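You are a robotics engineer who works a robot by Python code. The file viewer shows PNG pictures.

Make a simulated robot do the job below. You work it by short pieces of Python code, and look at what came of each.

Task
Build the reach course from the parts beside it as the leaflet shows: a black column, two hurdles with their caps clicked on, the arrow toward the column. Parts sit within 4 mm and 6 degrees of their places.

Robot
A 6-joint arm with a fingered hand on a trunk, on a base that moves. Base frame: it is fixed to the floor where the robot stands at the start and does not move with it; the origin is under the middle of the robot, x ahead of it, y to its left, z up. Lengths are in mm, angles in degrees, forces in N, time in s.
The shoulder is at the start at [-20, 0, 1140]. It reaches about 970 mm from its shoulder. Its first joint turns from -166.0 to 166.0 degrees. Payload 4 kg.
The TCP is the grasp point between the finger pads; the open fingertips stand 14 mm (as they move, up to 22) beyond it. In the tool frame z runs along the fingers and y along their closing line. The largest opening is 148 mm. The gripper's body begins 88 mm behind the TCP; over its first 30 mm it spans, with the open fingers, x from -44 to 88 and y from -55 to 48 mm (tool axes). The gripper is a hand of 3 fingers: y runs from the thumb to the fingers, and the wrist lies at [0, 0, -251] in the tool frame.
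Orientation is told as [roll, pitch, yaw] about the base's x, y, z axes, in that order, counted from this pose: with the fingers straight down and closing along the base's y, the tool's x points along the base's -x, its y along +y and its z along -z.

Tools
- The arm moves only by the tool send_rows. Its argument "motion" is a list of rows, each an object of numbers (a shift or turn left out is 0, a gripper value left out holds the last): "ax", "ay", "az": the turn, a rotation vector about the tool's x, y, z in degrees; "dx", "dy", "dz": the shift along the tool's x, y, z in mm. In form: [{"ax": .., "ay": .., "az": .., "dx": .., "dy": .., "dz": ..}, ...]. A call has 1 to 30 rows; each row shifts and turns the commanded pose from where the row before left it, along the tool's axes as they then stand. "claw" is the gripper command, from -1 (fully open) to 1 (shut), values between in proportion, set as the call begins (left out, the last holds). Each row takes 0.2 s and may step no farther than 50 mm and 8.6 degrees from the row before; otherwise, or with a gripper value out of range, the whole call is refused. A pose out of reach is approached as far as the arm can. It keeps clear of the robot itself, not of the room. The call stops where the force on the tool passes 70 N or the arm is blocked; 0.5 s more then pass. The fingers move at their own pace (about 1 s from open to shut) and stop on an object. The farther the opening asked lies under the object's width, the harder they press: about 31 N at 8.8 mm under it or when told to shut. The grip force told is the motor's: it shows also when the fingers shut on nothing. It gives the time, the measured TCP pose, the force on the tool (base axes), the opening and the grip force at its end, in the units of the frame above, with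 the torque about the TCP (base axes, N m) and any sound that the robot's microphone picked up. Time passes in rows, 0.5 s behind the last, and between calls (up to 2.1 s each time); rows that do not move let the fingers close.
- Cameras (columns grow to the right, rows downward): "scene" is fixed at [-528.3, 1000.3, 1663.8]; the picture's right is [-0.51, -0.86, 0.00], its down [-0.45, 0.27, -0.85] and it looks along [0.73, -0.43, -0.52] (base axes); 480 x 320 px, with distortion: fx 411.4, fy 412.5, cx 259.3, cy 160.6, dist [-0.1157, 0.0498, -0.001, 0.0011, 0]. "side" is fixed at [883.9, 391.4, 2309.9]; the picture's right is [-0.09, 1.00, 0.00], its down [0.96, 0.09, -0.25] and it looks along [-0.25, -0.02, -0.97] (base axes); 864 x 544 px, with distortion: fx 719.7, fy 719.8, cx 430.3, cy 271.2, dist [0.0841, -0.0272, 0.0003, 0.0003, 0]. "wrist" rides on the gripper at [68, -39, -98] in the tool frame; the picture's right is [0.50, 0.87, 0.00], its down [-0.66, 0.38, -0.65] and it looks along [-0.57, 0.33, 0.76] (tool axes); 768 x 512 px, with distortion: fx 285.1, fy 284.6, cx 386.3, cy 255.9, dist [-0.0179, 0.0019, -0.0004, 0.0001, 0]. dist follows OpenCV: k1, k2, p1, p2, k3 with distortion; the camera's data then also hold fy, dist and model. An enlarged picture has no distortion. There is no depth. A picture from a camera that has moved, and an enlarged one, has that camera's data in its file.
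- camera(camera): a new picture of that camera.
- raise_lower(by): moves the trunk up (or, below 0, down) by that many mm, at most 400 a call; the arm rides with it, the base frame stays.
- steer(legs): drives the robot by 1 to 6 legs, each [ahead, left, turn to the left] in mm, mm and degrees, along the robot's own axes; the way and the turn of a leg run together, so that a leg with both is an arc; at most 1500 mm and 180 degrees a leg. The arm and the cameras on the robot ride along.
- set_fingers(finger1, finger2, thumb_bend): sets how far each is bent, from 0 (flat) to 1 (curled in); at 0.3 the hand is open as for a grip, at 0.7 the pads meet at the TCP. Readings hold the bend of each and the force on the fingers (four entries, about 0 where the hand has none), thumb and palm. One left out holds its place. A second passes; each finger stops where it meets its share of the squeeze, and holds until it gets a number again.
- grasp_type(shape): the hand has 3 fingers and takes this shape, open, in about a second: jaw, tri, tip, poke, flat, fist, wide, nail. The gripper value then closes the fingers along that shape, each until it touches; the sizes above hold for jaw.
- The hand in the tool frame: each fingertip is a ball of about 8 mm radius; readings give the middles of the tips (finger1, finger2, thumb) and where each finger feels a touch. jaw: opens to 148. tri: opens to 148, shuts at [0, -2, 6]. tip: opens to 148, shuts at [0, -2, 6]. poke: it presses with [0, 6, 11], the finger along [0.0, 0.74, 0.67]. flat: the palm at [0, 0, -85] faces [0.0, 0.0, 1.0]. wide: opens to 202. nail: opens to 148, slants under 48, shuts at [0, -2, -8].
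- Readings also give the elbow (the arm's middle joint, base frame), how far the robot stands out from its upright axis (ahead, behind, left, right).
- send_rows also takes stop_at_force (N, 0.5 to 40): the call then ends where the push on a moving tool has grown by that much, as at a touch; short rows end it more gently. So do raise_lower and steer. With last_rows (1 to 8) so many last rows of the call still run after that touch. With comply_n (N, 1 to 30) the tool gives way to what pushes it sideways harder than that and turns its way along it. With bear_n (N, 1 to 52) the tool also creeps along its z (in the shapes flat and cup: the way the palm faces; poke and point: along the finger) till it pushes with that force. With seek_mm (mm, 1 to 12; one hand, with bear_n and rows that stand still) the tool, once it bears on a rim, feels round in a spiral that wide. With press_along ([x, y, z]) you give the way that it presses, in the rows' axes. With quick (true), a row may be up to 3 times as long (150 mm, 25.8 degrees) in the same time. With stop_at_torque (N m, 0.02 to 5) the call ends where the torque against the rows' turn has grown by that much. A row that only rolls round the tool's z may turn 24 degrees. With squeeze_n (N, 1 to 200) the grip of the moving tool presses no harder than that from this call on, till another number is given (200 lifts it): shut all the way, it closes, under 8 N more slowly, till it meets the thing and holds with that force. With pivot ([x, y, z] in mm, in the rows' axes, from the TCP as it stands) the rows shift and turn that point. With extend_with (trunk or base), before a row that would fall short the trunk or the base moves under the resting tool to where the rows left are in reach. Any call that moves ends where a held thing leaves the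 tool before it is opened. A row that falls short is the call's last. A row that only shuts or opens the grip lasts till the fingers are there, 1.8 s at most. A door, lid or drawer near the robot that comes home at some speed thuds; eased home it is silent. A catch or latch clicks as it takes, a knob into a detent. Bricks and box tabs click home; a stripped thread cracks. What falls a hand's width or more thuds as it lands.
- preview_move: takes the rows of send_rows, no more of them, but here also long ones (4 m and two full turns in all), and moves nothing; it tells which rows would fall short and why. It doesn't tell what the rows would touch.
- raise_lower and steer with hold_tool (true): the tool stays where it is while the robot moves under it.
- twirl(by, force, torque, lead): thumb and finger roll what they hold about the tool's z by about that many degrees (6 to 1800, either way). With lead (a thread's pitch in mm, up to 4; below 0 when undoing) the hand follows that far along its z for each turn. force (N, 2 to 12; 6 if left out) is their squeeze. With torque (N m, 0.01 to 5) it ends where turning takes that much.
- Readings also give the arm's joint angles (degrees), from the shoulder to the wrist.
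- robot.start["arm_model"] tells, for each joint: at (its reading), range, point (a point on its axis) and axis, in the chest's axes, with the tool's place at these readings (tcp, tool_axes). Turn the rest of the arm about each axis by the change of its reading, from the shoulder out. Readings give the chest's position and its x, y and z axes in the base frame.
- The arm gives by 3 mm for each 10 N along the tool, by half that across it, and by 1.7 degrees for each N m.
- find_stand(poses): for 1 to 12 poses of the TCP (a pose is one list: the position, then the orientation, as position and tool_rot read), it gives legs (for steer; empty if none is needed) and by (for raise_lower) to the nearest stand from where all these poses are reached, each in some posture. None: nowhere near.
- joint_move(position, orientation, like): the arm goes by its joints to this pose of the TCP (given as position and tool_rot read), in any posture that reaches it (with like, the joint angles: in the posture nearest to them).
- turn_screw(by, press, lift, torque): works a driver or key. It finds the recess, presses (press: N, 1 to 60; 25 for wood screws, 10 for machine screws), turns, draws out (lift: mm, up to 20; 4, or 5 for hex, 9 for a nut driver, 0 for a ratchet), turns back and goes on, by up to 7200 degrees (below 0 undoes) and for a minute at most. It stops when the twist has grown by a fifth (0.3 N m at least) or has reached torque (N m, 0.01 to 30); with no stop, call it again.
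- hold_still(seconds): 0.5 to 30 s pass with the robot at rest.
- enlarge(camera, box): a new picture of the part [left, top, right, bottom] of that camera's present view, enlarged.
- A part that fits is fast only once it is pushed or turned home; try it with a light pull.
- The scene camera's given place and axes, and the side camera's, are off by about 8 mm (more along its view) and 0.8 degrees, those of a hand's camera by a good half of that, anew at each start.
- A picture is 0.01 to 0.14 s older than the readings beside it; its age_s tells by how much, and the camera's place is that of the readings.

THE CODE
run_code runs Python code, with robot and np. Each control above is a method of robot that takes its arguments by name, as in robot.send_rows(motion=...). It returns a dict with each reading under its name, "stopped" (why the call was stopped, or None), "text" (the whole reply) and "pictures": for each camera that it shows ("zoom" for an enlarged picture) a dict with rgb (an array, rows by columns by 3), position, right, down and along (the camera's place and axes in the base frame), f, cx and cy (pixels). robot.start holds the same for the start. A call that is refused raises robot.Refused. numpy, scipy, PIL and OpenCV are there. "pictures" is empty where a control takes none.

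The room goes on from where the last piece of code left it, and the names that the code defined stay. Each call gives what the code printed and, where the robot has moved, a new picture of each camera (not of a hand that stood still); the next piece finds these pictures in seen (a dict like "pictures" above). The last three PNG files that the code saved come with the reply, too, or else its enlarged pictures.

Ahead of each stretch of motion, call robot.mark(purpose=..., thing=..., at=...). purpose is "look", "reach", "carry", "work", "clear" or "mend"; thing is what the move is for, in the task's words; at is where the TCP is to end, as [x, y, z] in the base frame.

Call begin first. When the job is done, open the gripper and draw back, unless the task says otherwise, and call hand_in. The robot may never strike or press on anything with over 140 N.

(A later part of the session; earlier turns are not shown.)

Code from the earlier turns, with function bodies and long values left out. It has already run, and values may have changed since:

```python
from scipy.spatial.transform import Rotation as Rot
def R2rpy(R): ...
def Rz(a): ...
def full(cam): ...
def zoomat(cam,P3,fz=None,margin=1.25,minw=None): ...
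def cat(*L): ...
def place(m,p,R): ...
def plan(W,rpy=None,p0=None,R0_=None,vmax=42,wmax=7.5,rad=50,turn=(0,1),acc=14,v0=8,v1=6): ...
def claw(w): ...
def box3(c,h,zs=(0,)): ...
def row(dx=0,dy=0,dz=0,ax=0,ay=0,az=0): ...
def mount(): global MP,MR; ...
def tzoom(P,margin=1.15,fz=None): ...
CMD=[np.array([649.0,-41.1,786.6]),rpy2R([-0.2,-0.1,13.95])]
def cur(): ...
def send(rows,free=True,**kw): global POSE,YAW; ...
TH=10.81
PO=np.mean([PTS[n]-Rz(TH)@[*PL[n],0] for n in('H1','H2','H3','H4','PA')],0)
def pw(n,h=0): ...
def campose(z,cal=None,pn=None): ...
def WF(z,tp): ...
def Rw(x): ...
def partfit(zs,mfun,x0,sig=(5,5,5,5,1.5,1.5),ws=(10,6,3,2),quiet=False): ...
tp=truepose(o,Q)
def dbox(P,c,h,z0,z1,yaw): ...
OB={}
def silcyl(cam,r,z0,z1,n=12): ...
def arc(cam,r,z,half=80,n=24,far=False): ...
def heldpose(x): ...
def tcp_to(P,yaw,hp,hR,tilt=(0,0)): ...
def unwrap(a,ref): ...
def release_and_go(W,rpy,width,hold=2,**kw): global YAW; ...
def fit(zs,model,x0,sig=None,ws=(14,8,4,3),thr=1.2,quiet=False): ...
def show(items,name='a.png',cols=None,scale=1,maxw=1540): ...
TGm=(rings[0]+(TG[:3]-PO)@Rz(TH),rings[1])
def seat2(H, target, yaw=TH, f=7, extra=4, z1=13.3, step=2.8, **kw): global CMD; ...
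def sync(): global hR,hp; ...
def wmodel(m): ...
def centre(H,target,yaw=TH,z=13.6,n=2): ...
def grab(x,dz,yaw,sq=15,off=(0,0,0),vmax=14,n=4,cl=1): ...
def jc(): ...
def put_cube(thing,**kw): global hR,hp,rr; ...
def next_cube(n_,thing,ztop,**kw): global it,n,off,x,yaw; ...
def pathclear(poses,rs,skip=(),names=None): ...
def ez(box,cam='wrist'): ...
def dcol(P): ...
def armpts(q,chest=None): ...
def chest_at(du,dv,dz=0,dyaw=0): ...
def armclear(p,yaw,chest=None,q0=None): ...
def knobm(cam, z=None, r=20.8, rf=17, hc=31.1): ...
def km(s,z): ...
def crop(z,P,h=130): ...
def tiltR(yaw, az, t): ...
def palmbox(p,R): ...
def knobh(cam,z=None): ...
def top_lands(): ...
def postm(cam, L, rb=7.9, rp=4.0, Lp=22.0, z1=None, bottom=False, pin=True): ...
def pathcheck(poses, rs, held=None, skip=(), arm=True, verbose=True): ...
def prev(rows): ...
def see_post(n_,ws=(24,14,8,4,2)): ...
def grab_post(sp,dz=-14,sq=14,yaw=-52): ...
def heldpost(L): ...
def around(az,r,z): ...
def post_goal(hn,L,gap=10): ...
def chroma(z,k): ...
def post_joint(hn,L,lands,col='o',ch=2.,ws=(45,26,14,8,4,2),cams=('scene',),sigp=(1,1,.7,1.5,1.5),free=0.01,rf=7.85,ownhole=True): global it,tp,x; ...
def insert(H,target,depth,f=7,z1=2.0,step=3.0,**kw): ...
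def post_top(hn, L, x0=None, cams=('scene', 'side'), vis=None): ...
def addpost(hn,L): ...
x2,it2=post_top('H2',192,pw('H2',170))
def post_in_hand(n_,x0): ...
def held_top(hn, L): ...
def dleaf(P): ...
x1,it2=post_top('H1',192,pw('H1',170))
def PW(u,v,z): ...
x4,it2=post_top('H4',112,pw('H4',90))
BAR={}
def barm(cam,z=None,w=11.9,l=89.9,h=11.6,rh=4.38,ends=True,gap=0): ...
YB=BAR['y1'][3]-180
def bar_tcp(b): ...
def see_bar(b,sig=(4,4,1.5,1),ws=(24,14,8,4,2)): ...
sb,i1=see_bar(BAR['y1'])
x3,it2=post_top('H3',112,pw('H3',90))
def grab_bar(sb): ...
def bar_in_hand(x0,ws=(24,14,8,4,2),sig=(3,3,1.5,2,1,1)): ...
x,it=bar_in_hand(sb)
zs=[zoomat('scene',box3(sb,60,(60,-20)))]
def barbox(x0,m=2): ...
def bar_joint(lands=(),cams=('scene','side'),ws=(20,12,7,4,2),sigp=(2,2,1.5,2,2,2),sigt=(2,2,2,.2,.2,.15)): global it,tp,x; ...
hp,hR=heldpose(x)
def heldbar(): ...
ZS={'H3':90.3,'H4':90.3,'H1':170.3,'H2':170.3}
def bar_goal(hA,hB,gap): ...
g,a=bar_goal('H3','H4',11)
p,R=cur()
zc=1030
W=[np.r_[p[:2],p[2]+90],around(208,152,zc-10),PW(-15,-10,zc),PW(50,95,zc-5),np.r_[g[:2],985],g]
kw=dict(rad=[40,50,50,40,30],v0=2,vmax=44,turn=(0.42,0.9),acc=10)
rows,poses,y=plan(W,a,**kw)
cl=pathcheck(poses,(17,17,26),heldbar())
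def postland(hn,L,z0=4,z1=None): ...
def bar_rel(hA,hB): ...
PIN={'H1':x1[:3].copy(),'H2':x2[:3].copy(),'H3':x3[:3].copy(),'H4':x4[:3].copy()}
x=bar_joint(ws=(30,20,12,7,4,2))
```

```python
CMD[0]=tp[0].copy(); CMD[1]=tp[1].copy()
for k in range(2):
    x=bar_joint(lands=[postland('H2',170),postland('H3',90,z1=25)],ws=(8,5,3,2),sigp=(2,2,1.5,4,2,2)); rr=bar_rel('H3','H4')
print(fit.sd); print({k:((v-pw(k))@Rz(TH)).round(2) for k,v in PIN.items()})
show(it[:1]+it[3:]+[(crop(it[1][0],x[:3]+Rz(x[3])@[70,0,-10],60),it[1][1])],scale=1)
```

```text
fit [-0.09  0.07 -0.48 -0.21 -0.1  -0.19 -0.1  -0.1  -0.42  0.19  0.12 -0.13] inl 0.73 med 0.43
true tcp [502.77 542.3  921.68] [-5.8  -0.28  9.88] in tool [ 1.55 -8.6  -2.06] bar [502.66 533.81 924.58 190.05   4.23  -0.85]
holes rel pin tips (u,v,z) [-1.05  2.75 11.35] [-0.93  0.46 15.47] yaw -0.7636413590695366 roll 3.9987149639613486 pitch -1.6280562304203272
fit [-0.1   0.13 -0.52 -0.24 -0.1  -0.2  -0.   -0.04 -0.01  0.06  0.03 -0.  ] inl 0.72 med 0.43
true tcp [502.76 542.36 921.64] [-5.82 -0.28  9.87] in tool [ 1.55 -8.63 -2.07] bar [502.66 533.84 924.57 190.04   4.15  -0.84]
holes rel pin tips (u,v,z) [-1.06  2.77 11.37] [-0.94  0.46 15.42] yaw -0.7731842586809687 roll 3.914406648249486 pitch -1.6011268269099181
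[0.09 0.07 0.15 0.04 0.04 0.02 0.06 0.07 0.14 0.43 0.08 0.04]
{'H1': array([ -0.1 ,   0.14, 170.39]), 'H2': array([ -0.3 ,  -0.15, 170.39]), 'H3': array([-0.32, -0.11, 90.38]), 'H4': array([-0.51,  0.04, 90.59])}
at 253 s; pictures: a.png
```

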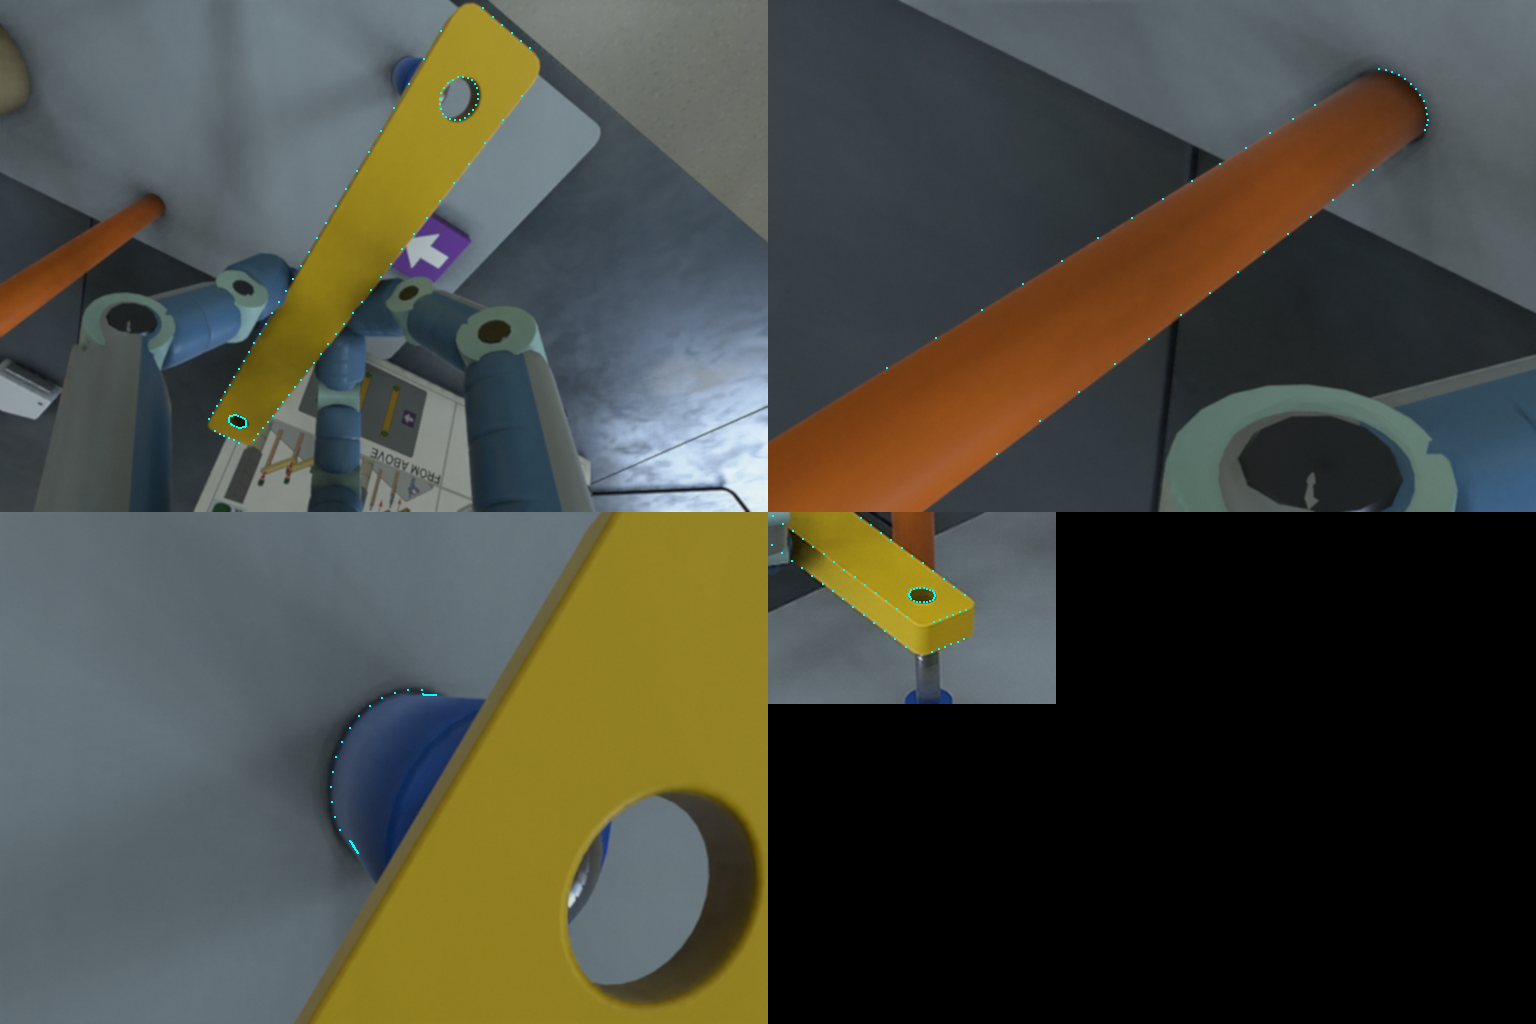

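```python
def bar_target(hA,hB):
    A,B=PIN[hA],PIN[hB]; c=np.r_[(A+B)[:2]/2,PO[2]+ZS[hA]]; d=A-B; return c,np.degrees(np.arctan2(d[1],d[0]))%360
cT,yT=bar_target('H3','H4'); print(cT,yT)
r=centre(12,cT,yaw=yT,z=21+4.5,n=3)
x=bar_joint(lands=[postland('H2',170),postland('H3',90,z1=25)],ws=(14,8,5,3,2),sigp=(1,1,1,2,1,1)); rr=bar_rel('H3','H4')
show(it[:3]+it[4:])
```

```text
[504.12 533.31 878.21] 190.86653943138586
STOP: None | t 253.6 | position [506.9, 541.5, 912.7] | tool_rot [-9.4, 1.2, 10.9] | contact_force [-0.3, -1.0, -0.1] | ft_torque [0.0, 0.02, 0.02] | grip_width 31.2 | finger_force 14.1 | bend [0.7, 0.7, 0.61] | finger forces [5.6, 6.2, 0.1, 0.0, 11.8, 0.1] | fingertips [[8.6, 9.6, 0.5], [-8.9, 8.9, 0.3], [0.6, -23.9, 5.9]]
   > touch: [[9.1, 5.9, 1.9], [-8.8, 4.8, 1.0], [0.5, -18.9, 4.8]]
   > joints allow a turn about the tool's z of: [200.0, -140.0]
   e [ 2.85 -0.09  0.53] [0.37 0.01 0.22] q [-46.  28.  94. -14.  60. -32.]
fit [-0.27 -0.2   0.14  0.08 -0.15  0.14  0.05  0.13  0.21  0.9  -0.05  0.03] inl 0.75 med 0.39
true tcp [504.49 541.36 912.44] [-9.62  1.08 10.87] in tool [ 1.59 -8.5  -1.86] bar [504.51 533.15 915.73 191.06  -0.7   -0.37]
holes rel pin tips (u,v,z) [ 0.31 -0.63  4.22] [ 0.5  -0.13  4.82] yaw 0.24574365987905544 roll -0.7568758103790206 pitch -0.22974691469210415
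at 254 s; pictures: scene, wrist, side, a.png
```

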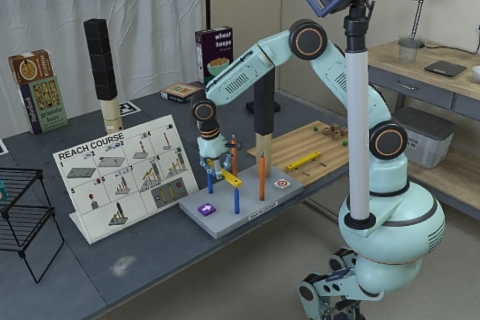

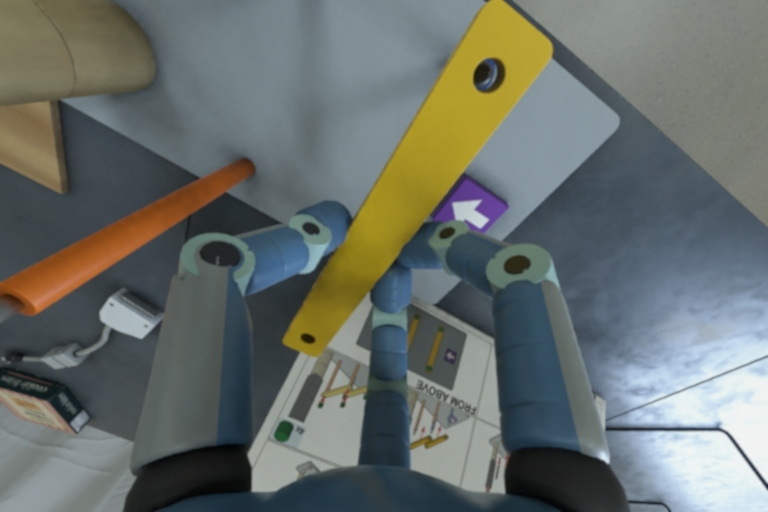

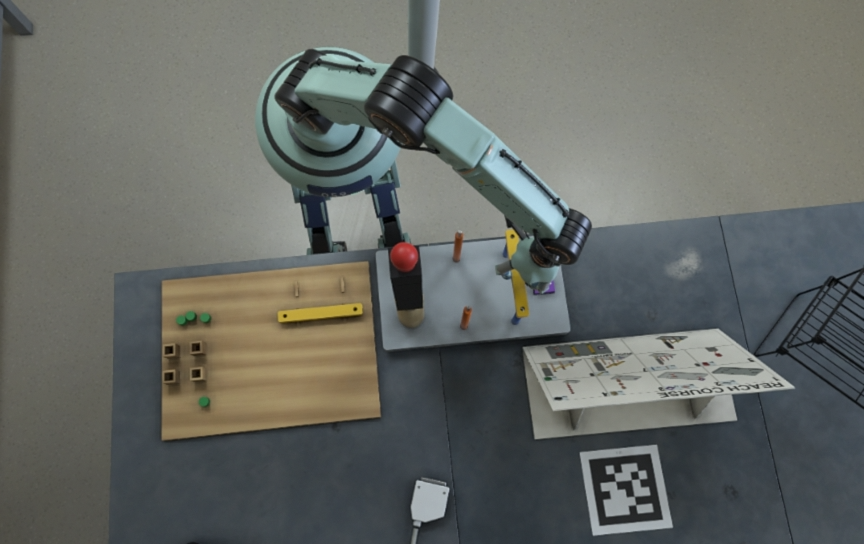

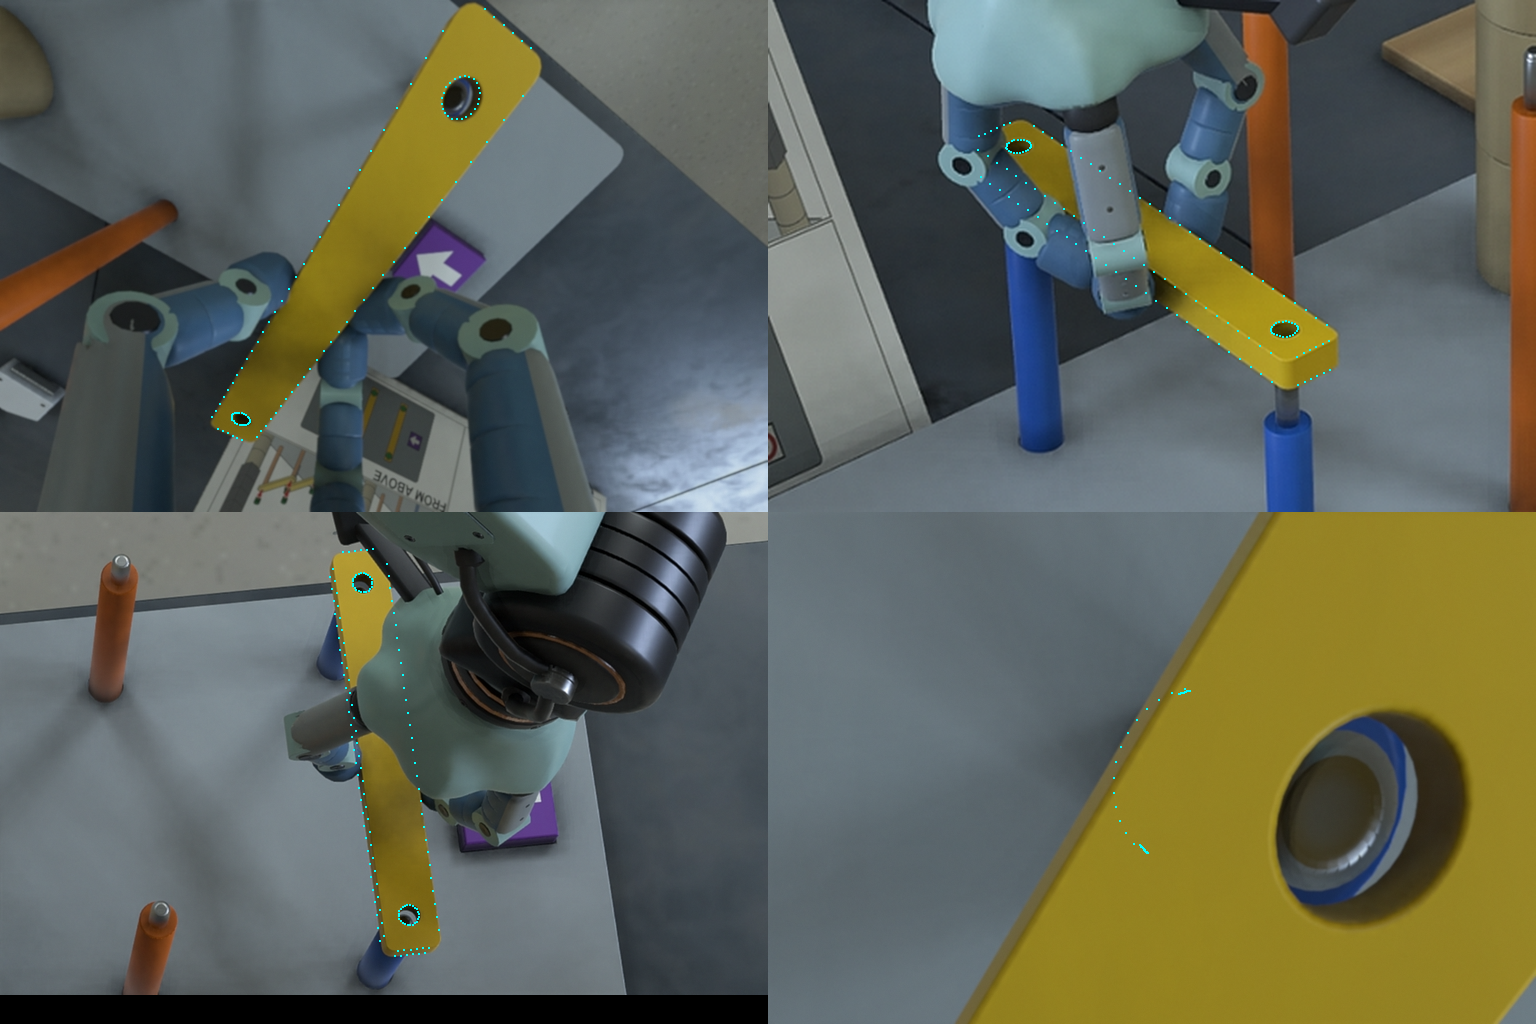

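```python
r=seat2(12,cT,yaw=yT,f=5,extra=2.0,z1=23.3,step=2.8)
CMD[0]=np.array(r['position'])-[1.5,0,0]
x=bar_joint(lands=[postland('H2',170)],ws=(24,14,8,5,3,2),sigp=(1,1,1,2,1,1)); rr=bar_rel('H3','H4')
show(it[:3])
```

```text
STOP: stopped in row 11: the force on the tool changed by as much as was asked; the commanded pose now lies on the row's line, as far along as the tool got | t 256.6 | position [506.9, 540.9, 887.5] | tool_rot [-9.1, 1.6, 11.0] | contact_force [0.3, 0.8, 1.9] | ft_torque [0.03, -0.03, -0.02] | grip_width 31.2 | finger_force 13.5 | bend [0.7, 0.7, 0.61] | finger forces [6.1, 6.2, 0.0, 0.0, 12.1, 0.1] | fingertips [[8.6, 9.6, 0.5], [-8.9, 8.9, 0.3], [0.6, -23.9, 5.9]]
   > touch: [[8.8, 4.7, 1.1], [-7.9, 5.1, 0.7], [0.1, -19.5, 4.5]]
   > joints allow a turn about the tool's z of: [200.0, -140.0]
   > stopped in row 11: the force on the tool changed by as much as was asked; the commanded pose now lies on the row's line, as far along as the tool got
   e [ 2.8  -0.66  2.48] [-0.29  0.24  0.31] q [-46.  31.  95. -14.  57. -32.]
fit [-0.51  0.03 -0.68 -0.16 -0.07 -0.08  0.16  0.04 -0.02 -0.88 -0.25  0.05] inl 0.73 med 0.41
true tcp [504.89 540.93 886.82] [-9.26  1.57 10.91] in tool [ 1.76 -8.45 -1.88] bar [504.77 532.72 890.09 191.06   0.47   0.1 ]
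holes rel pin tips (u,v,z) [  0.44  -0.86 -21.11] [  0.63  -0.34 -21.13] yaw 0.2547736087338155 roll 0.4778167781778526 pitch 0.0067731433204455595
at 257 s; pictures: scene, wrist, side, a.png
```

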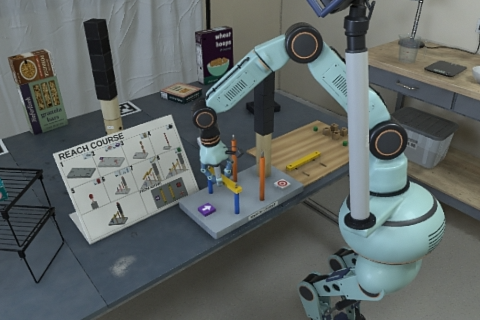

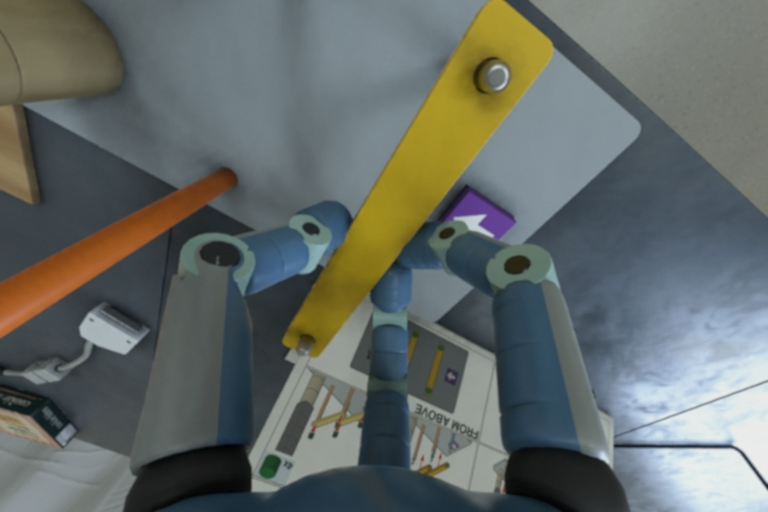

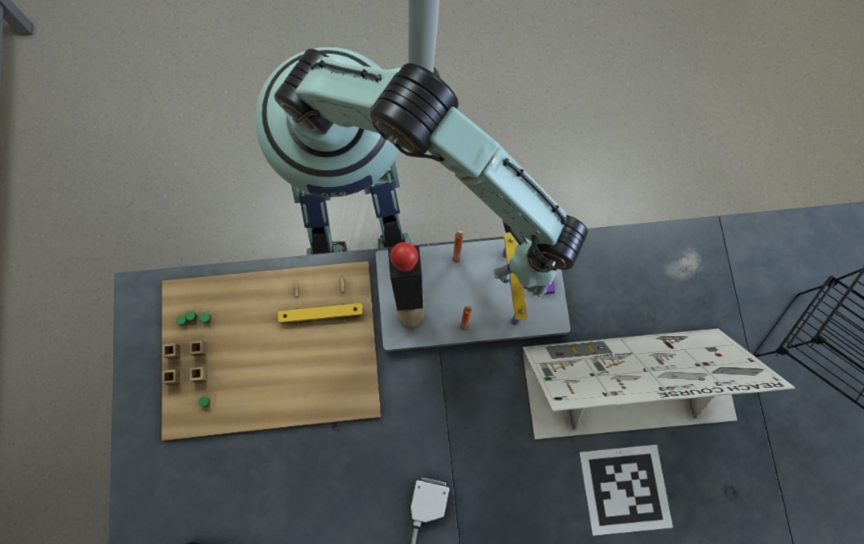

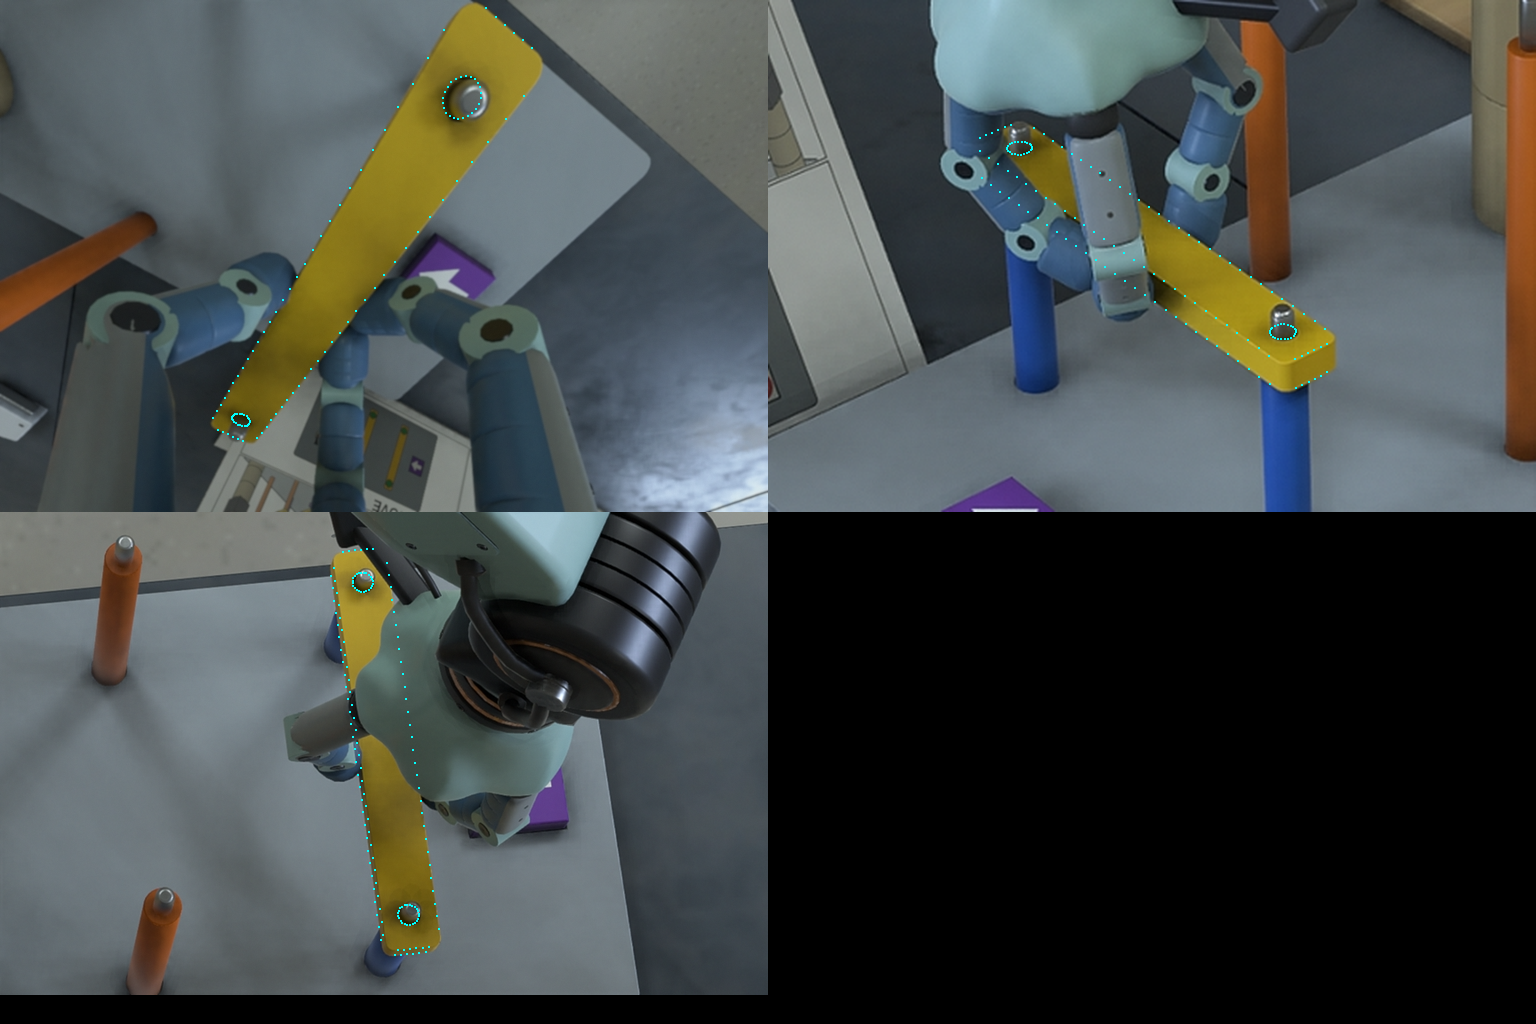

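```python
HB1=(hp.copy(),hR.copy())
def addbar(hA,hB):
    c=(pw(hA,ZS[hA])+pw(hB,ZS[hB]))/2; OB['B'+hA[1]]=lambda P,c=c: dbox(P,c,(90,12),c[2],c[2]+12,TH)
addbar('H3','H4')
CMD[0]=tp[0].copy(); CMD[1]=tp[1].copy(); p,R=cur()
gB=bar_tcp(BAR['y2']); hov=gB+[0,0,48]
W=[p+[0,3,75],PW(55,65,1030),PW(-20,-35,1028),around(212,152,1000),hov+[-25,10,55],hov]
kw=dict(rad=[30,40,40,50,30],v0=5,vmax=44,turn=(0.12,0.85))
rows,poses,y=plan(W,[0,0,YB],**kw); print(len(rows)); cl=pathcheck(poses,(44,44,44)); print(cl)
cl=pathcheck(poses[1:],(44,44,44),verbose=False,skip=('B3',))
assert prev(rows) and cl[0]>20 and cl[2]>20
robot.mark(purpose='reach',thing='second yellow bar',at=[round(v) for v in gB])
r=release_and_go(W,[0,0,YB],72,3,**kw)
sb,i1=see_bar(BAR['y2'])
def placed_bar(hA,hB):
    c=(pw(hA,ZS[hA])+pw(hB,ZS[hB]))/2+[0,0,12]; x0=np.r_[c,TH+180,0,0]; B=barbox(x0)
    xx,it=partfit([zoomat('side',B,margin=1.15),zoomat('scene',B,margin=1.15)],barm,x0,(3,3,3,2,2,2),(8,5,3,2))
    print('bar rel (u,v,z)',(xx[:3]-c)@Rz(TH),'yaw',xx[3]-TH-180,'tilt',xx[4:]); return xx,it
xb1,it2=placed_bar('H3','H4')
show([i1]+it2)
```

```text
20
hand 6B3 18B3 50B3 68P1 52P1 42P1 47P1 40P1 39P1 37col 42col 47col 44col 43col 42col 51col 73col 66y2 45y2 36y2
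arm 124 129 136 135 130 105 86 73 61 51 47 50 48 47 54 69 89 103 109 112
q range [-47. -16.  92. -14.  24. -33.] [ 13.  30. 139.   5.  69.   1.]
(6.205666512515819, 999, 47.21278670172413)
preview: every row is in reach
23 rows STOP: None | t 262.2 | position [603.5, 133.0, 829.8] | tool_rot [-0.2, 0.6, -79.2] | contact_force [0.5, 0.4, 0.0] | ft_torque [0.03, 0.06, -0.02] | grip_width 72.0 | finger_force 0.0 | bend [0.5, 0.5, 0.5] | finger forces [0.1, 0.0, 0.0, 0.0, 0.0, 0.1] | fingertips [[38.2, 21.9, 6.3], [-38.2, 22.1, 6.1], [-0.4, -44.0, 5.6]]
   > joints allow a turn about the tool's z of: [180.0, -160.0]
   e [-0.01  1.48 -5.68] [0.55 0.31 0.  ] q [ 13.  17. 129.   7.  24. -15.]
fit [596.36 129.44 786.46 101.08] inl 0.89 med 0.26
seen-known [-0.28 -0.77 -0.22  0.27]
fit [504.78 532.74 890.24 190.94   0.75   0.07] inl 0.94 med 0.36
bar rel (u,v,z) [ 0.13 -0.71  0.03] yaw 0.13332662415010077 tilt [0.75 0.07]
at 262 s; pictures: scene, wrist, side, a.png
```

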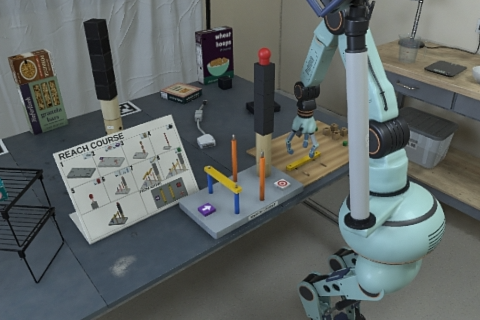

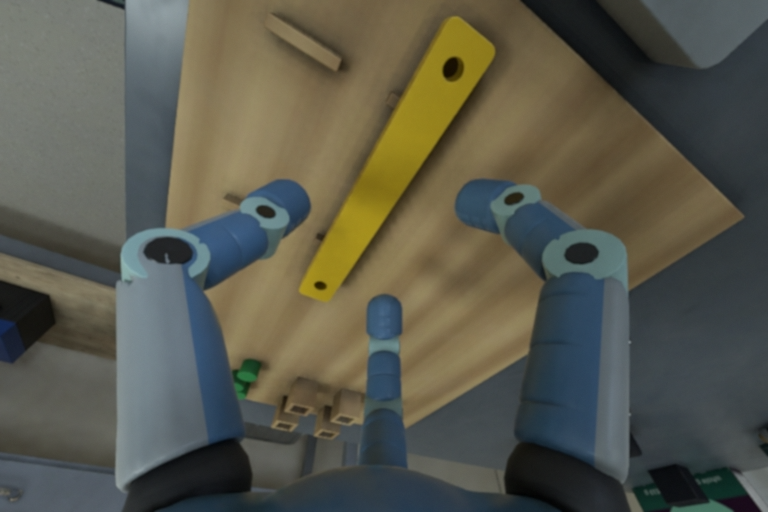

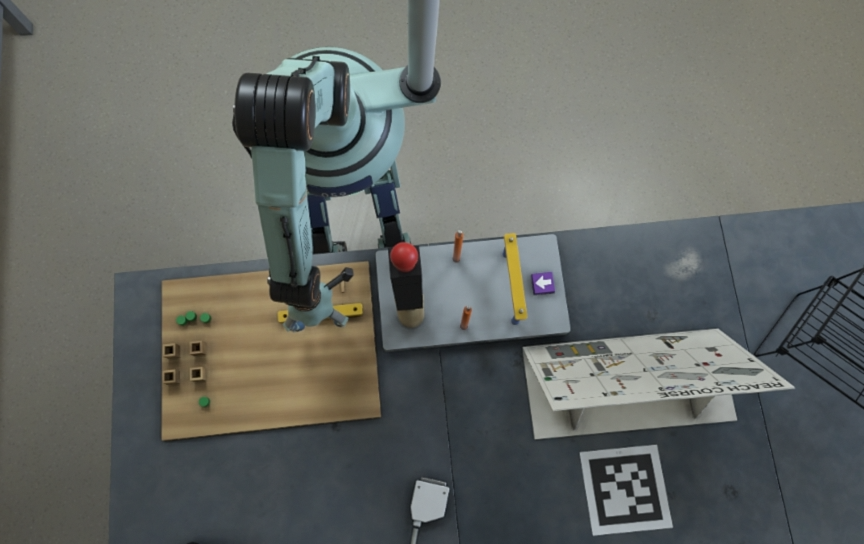

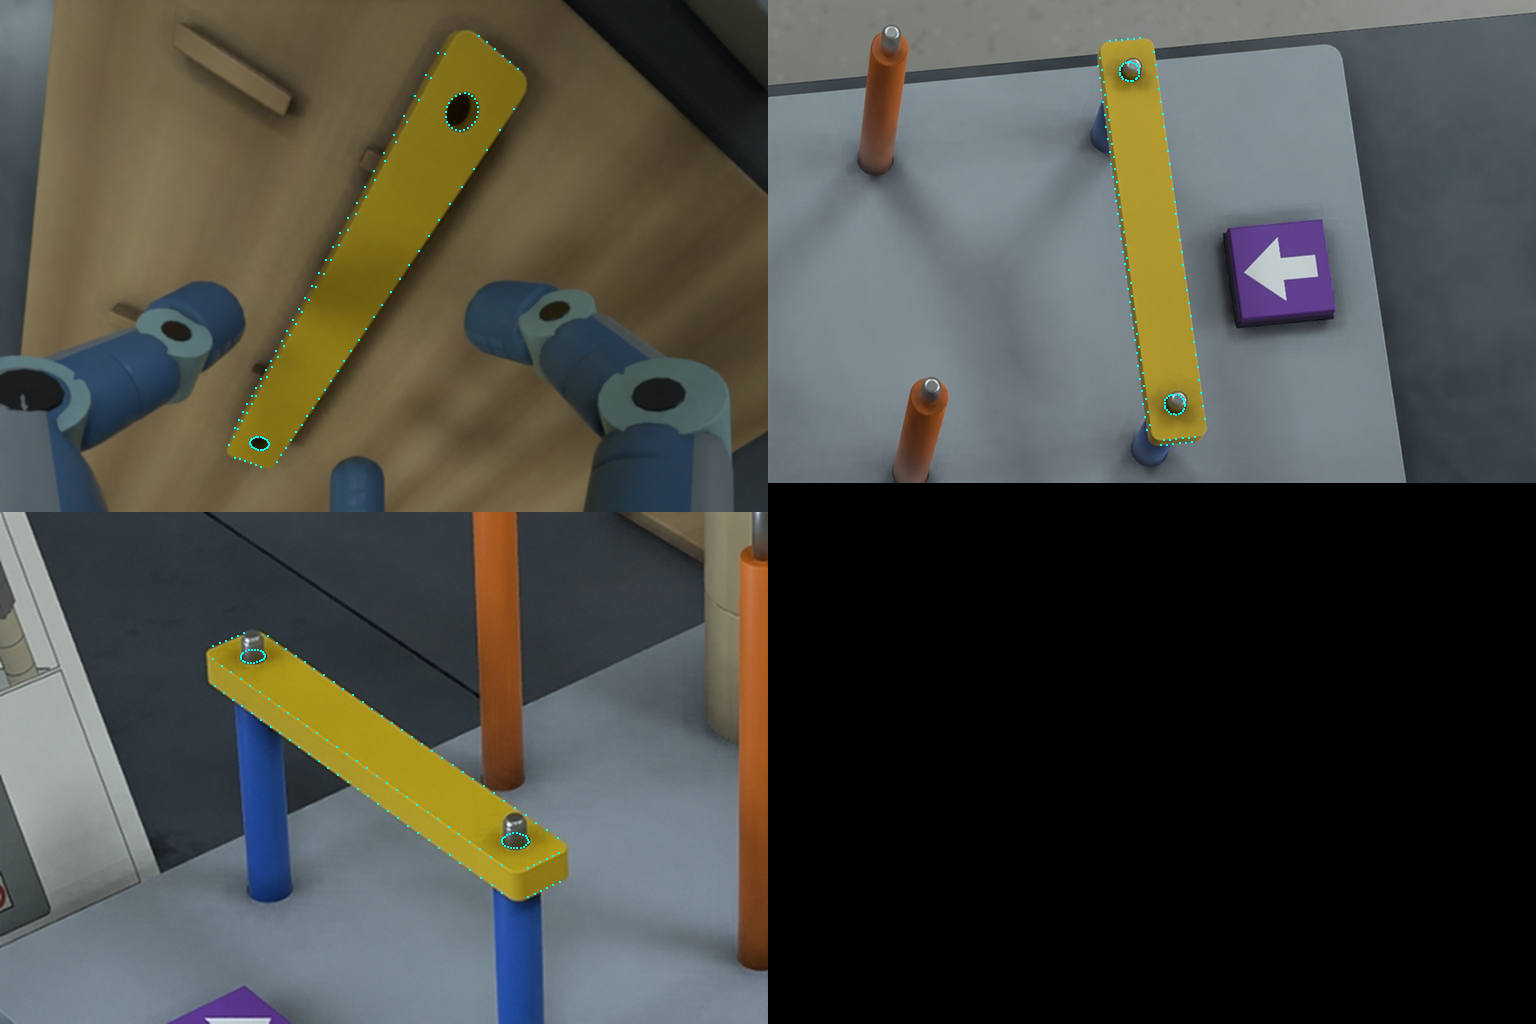

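```python
Y0=-7.5
r=grab_bar(sb); assert min(np.array(r['finger forces'])[[0,1,4]])>3
x,it=bar_in_hand(sb); hp,hR=heldpose(x); x=bar_joint(); CMD[0]=tp[0].copy(); CMD[1]=tp[1].copy(); OB.pop('y2')
# expect the roll that the first bar took in the fingers
rv=Rot.from_matrix(HB1[1]@hR.T).as_rotvec(degrees=True); print('first bar final vs now',rv)
hR=Rot.from_rotvec([rv[0],0,0],degrees=True).as_matrix()@hR; hp=hp+[0,0,-1]
g,a=bar_goal('H1','H2',12); p,R=cur(); zc=1035
W=[np.r_[p[:2],p[2]+80],around(212,158,zc-12),PW(-30,-30,zc),PW(25,25,zc),np.r_[g[:2]+[0,8],zc],g]
kw=dict(rad=[40,50,40,30,16],v0=2,vmax=44,turn=(0.5,0.93),acc=10)
rows,poses,y=plan(W,a,**kw); print(len(rows),g,a)
cl=pathcheck(poses,(14,14,25),heldbar()); print(cl); prev(rows); show(it)
```

```text
STOP: None | t 263.3 | position [604.2, 131.7, 789.7] | tool_rot [0.2, 0.3, -79.4] | contact_force [-0.1, 0.8, -0.3] | ft_torque [0.01, -0.02, 0.01] | grip_width 67.2 | finger_force 0.1 | bend [0.52, 0.52, 0.52] | finger forces [0.0, 0.1, 0.0, 0.0, 0.0, 0.0] | fingertips [[35.9, 20.6, 5.4], [-35.7, 21.6, 6.2], [-0.4, -42.1, 5.7]]
   > joints allow a turn about the tool's z of: [190.0, -160.0]
   e [0.48 0.82 1.94] [ 0.33 -0.14 -0.48] q [ 13.  24. 130.   8.  17. -16.]
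STOP: None | t 265.4 | position [604.0, 131.4, 789.9] | tool_rot [0.2, -0.1, -79.0] | contact_force [-0.2, -0.8, 0.3] | ft_torque [0.02, 0.0, 0.01] | grip_width 26.9 | finger_force 14.0 | bend [0.68, 0.68, 0.63] | finger forces [7.6, 6.7, 0.0, 0.0, 14.4, 0.1] | fingertips [[9.9, 11.0, 3.4], [-9.6, 11.4, 2.0], [-0.5, -21.4, 6.1]]
   > mean force: [-0.01, 0.04, -0.02]
   > touch: [[10.0, 6.6, 3.0], [-10.3, 5.6, 3.6], [-0.1, -16.5, 5.8]]
   > joints allow a turn about the tool's z of: [190.0, -160.0]
   e [0.16 0.31 1.66] [-0.14 -0.18  0.04] q [ 12.  24. 129.   7.  17. -16.]
fit [598.03 129.6  788.75 101.94   1.    -4.44] inl 0.80 med 0.44
in tool [-0.42 -6.04 -0.11] yaw rel 0.9713034623388523
fit [ 0.37  0.98 -0.44 -0.17 -0.03 -0.02  0.03 -0.15  0.09 -1.97 -0.1   0.13] inl 0.78 med 0.23
true tcp [604.25 132.14 788.22] [  0.08  -0.14 -79.05] in tool [-0.4  -6.19 -0.01] bar [598.24 130.58 788.22 101.8    1.09  -6.42]
first bar final vs now [-3.33 -1.44  0.89]
24 [ 523.73  431.15 1001.16] [-9.75  0.01  9.96]
hand 83col 83col 82col 74col 68col 63col 52col 51col 61col 63col 63col 59col 59col 62col 58P1 50P1 43P1 39P1 39P1 43P1 53P1 45col 40col 38col
held 75col 75col 75col 69col 57col 53col 60col 77col 87P1 74P1 70P1 70P1 73P1 63col 53col 42col 33col 32col 43P1 44P1 44P1 39P2 20P2 10P2
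arm 111 111 111 104 85 67 56 55 66 70 66 63 63 67 73 79 84 89 94 99 97 86 81 78
q range [-45. -20. 103. -15.  18. -39.] [ 12.  23. 139.   6.  69.  20.]
(37.8556440246165, 9.924921800616861, 53.83341492804257)
preview: every row is in reach
at 265 s; pictures: scene, wrist, side, a.png
```

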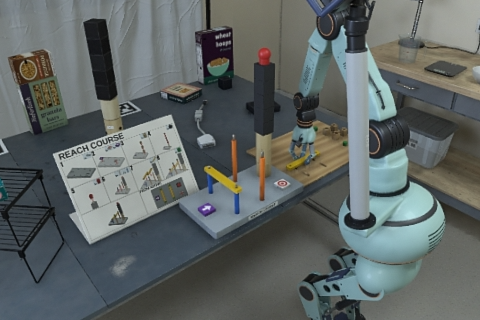

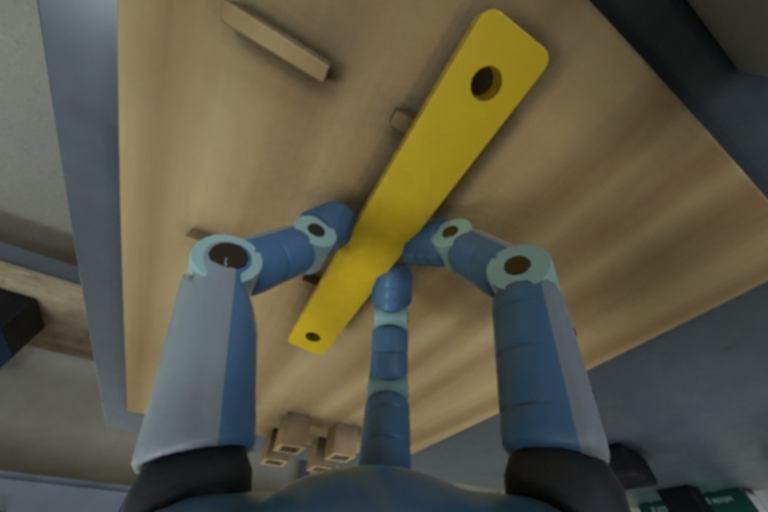

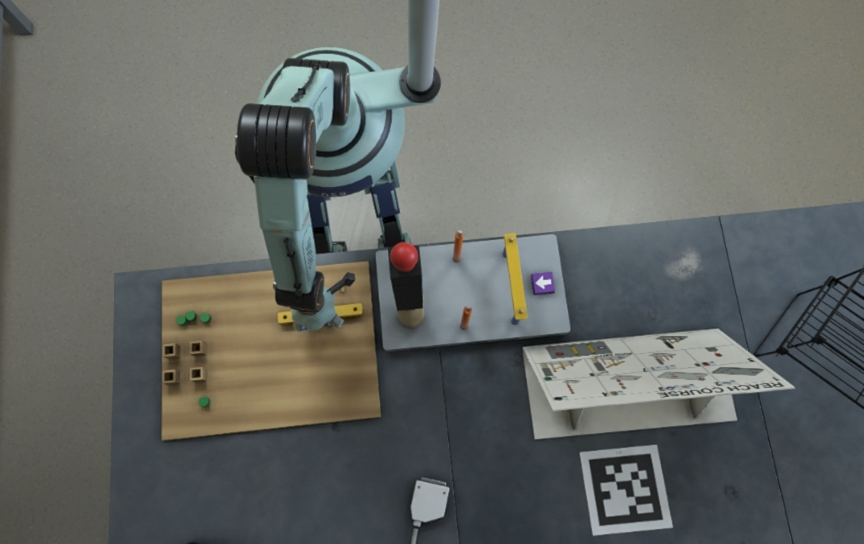

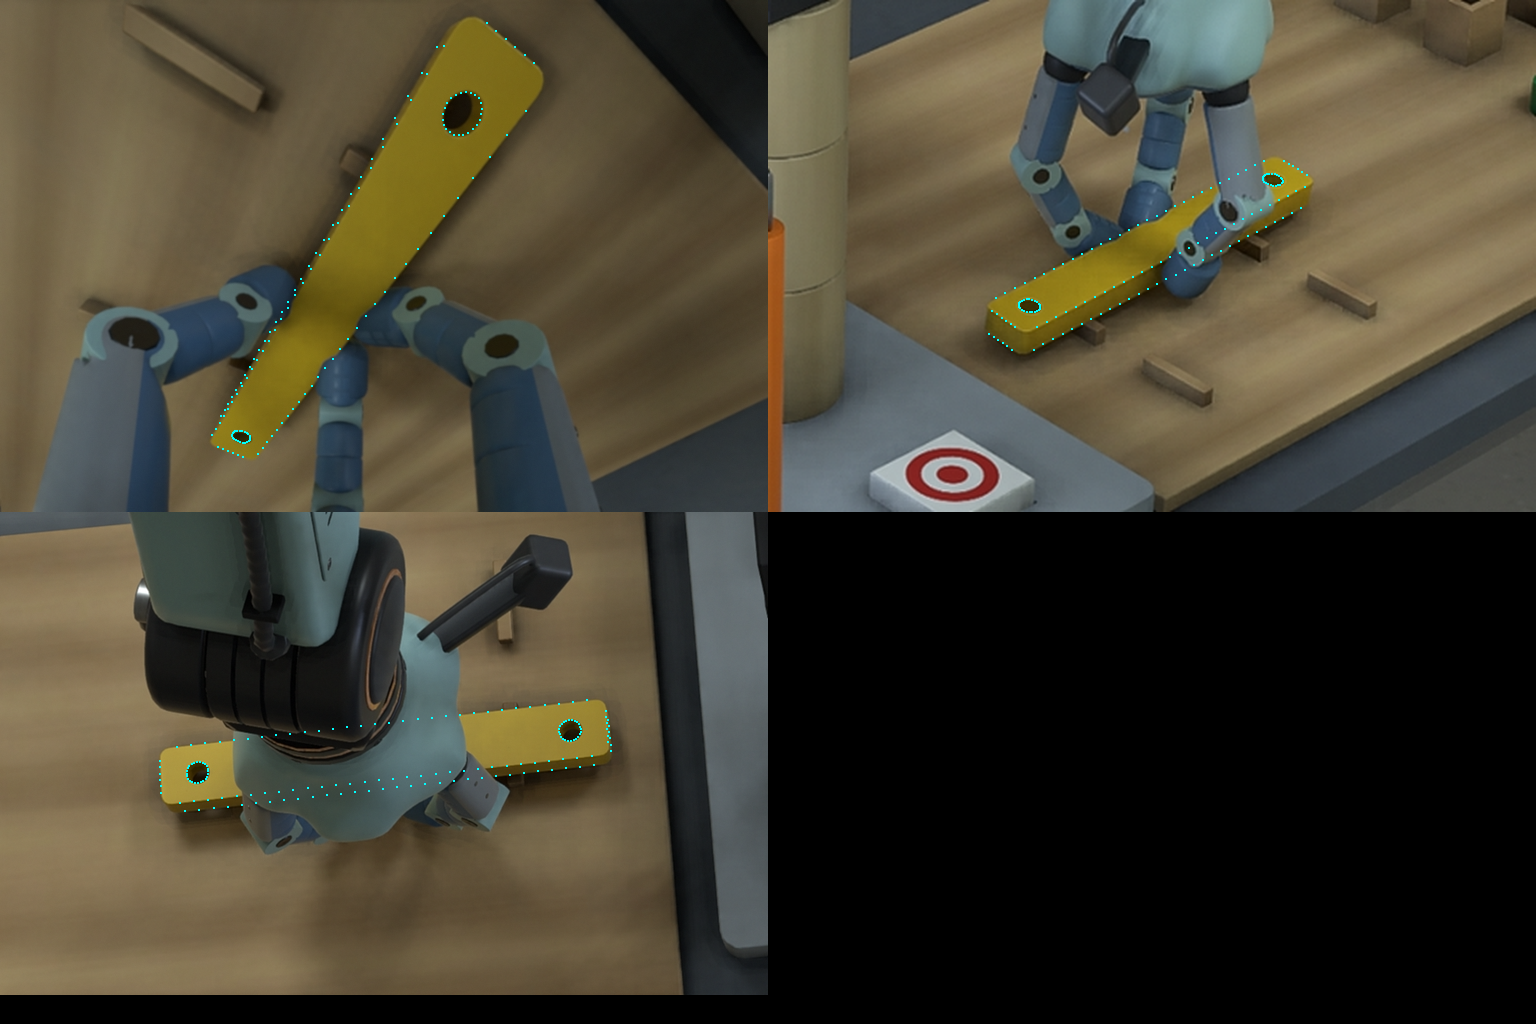

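```python
g,a=bar_goal('H1','H2',14); W[-1]=g
rows,poses,y=plan(W,a,**kw)
robot.mark(purpose='carry',thing='second yellow bar',at=[round(g[0]),round(g[1]),round(g[2]-35)])
r=send(rows)
LB_=[wmodel((TGm[0][::2],TGm[1][::2]))]
x=bar_joint(ws=(30,20,12,7,4,2),sigp=(2,2,1.5,3,2,2)); CMD[0]=tp[0].copy(); CMD[1]=tp[1].copy()
x=bar_joint(lands=LB_,ws=(8,5,3,2),sigp=(1,1,1,3,1,1)); rr=bar_rel('H1','H2'); show(it)
```

```text
STOP: None | t 270.7 | position [525.1, 430.0, 1004.8] | tool_rot [-9.6, -0.3, 10.0] | contact_force [0.4, 0.3, -0.4] | ft_torque [-0.04, 0.03, 0.03] | grip_width 27.1 | finger_force 13.7 | bend [0.68, 0.69, 0.62] | finger forces [8.6, 8.2, 0.1, 0.1, 16.5, 0.1] | fingertips [[11.2, 10.4, 1.8], [-10.3, 9.3, 2.8], [0.4, -23.3, 6.5]]
   > touch: [[11.3, 4.5, 2.5], [-10.7, 6.3, 2.5], [0.0, -17.8, 5.8]]
   > joints allow a turn about the tool's z of: [210.0, -130.0]
   e [ 1.37 -1.15  1.64] [ 0.2  -0.28  0.04] q [-39.   9. 106. -15.  64. -39.]
fit [-2.12 -0.26  0.23  0.   -0.01 -0.06  0.17 -1.15  1.17  1.81 -0.34  0.01] inl 0.72 med 0.37
true tcp [ 521.95  430.6  1003.8 ] [-9.71 -0.08  9.92] in tool [-0.23 -7.34  0.16] bar [ 523.43  423.49 1004.89  190.82   -1.67   -0.73]
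fit [-0.06 -0.01 -0.3  -0.11 -0.25  0.01 -0.07 -0.05 -0.22 -0.1   0.22 -0.04] inl 0.69 med 0.33
true tcp [ 521.9  430.6 1003.5] [-9.86 -0.32  9.92] in tool [-0.3  -7.39 -0.06] bar [ 523.44  423.49 1004.83  190.82   -1.72   -0.75]
holes rel pin tips (u,v,z) [-1.85 -2.08 13.09] [-1.65 -1.74 14.17] yaw 0.010944279033795468 roll -1.8288113118491667 pitch -0.41138669306402903
at 271 s; pictures: scene, wrist, side, a.png
```

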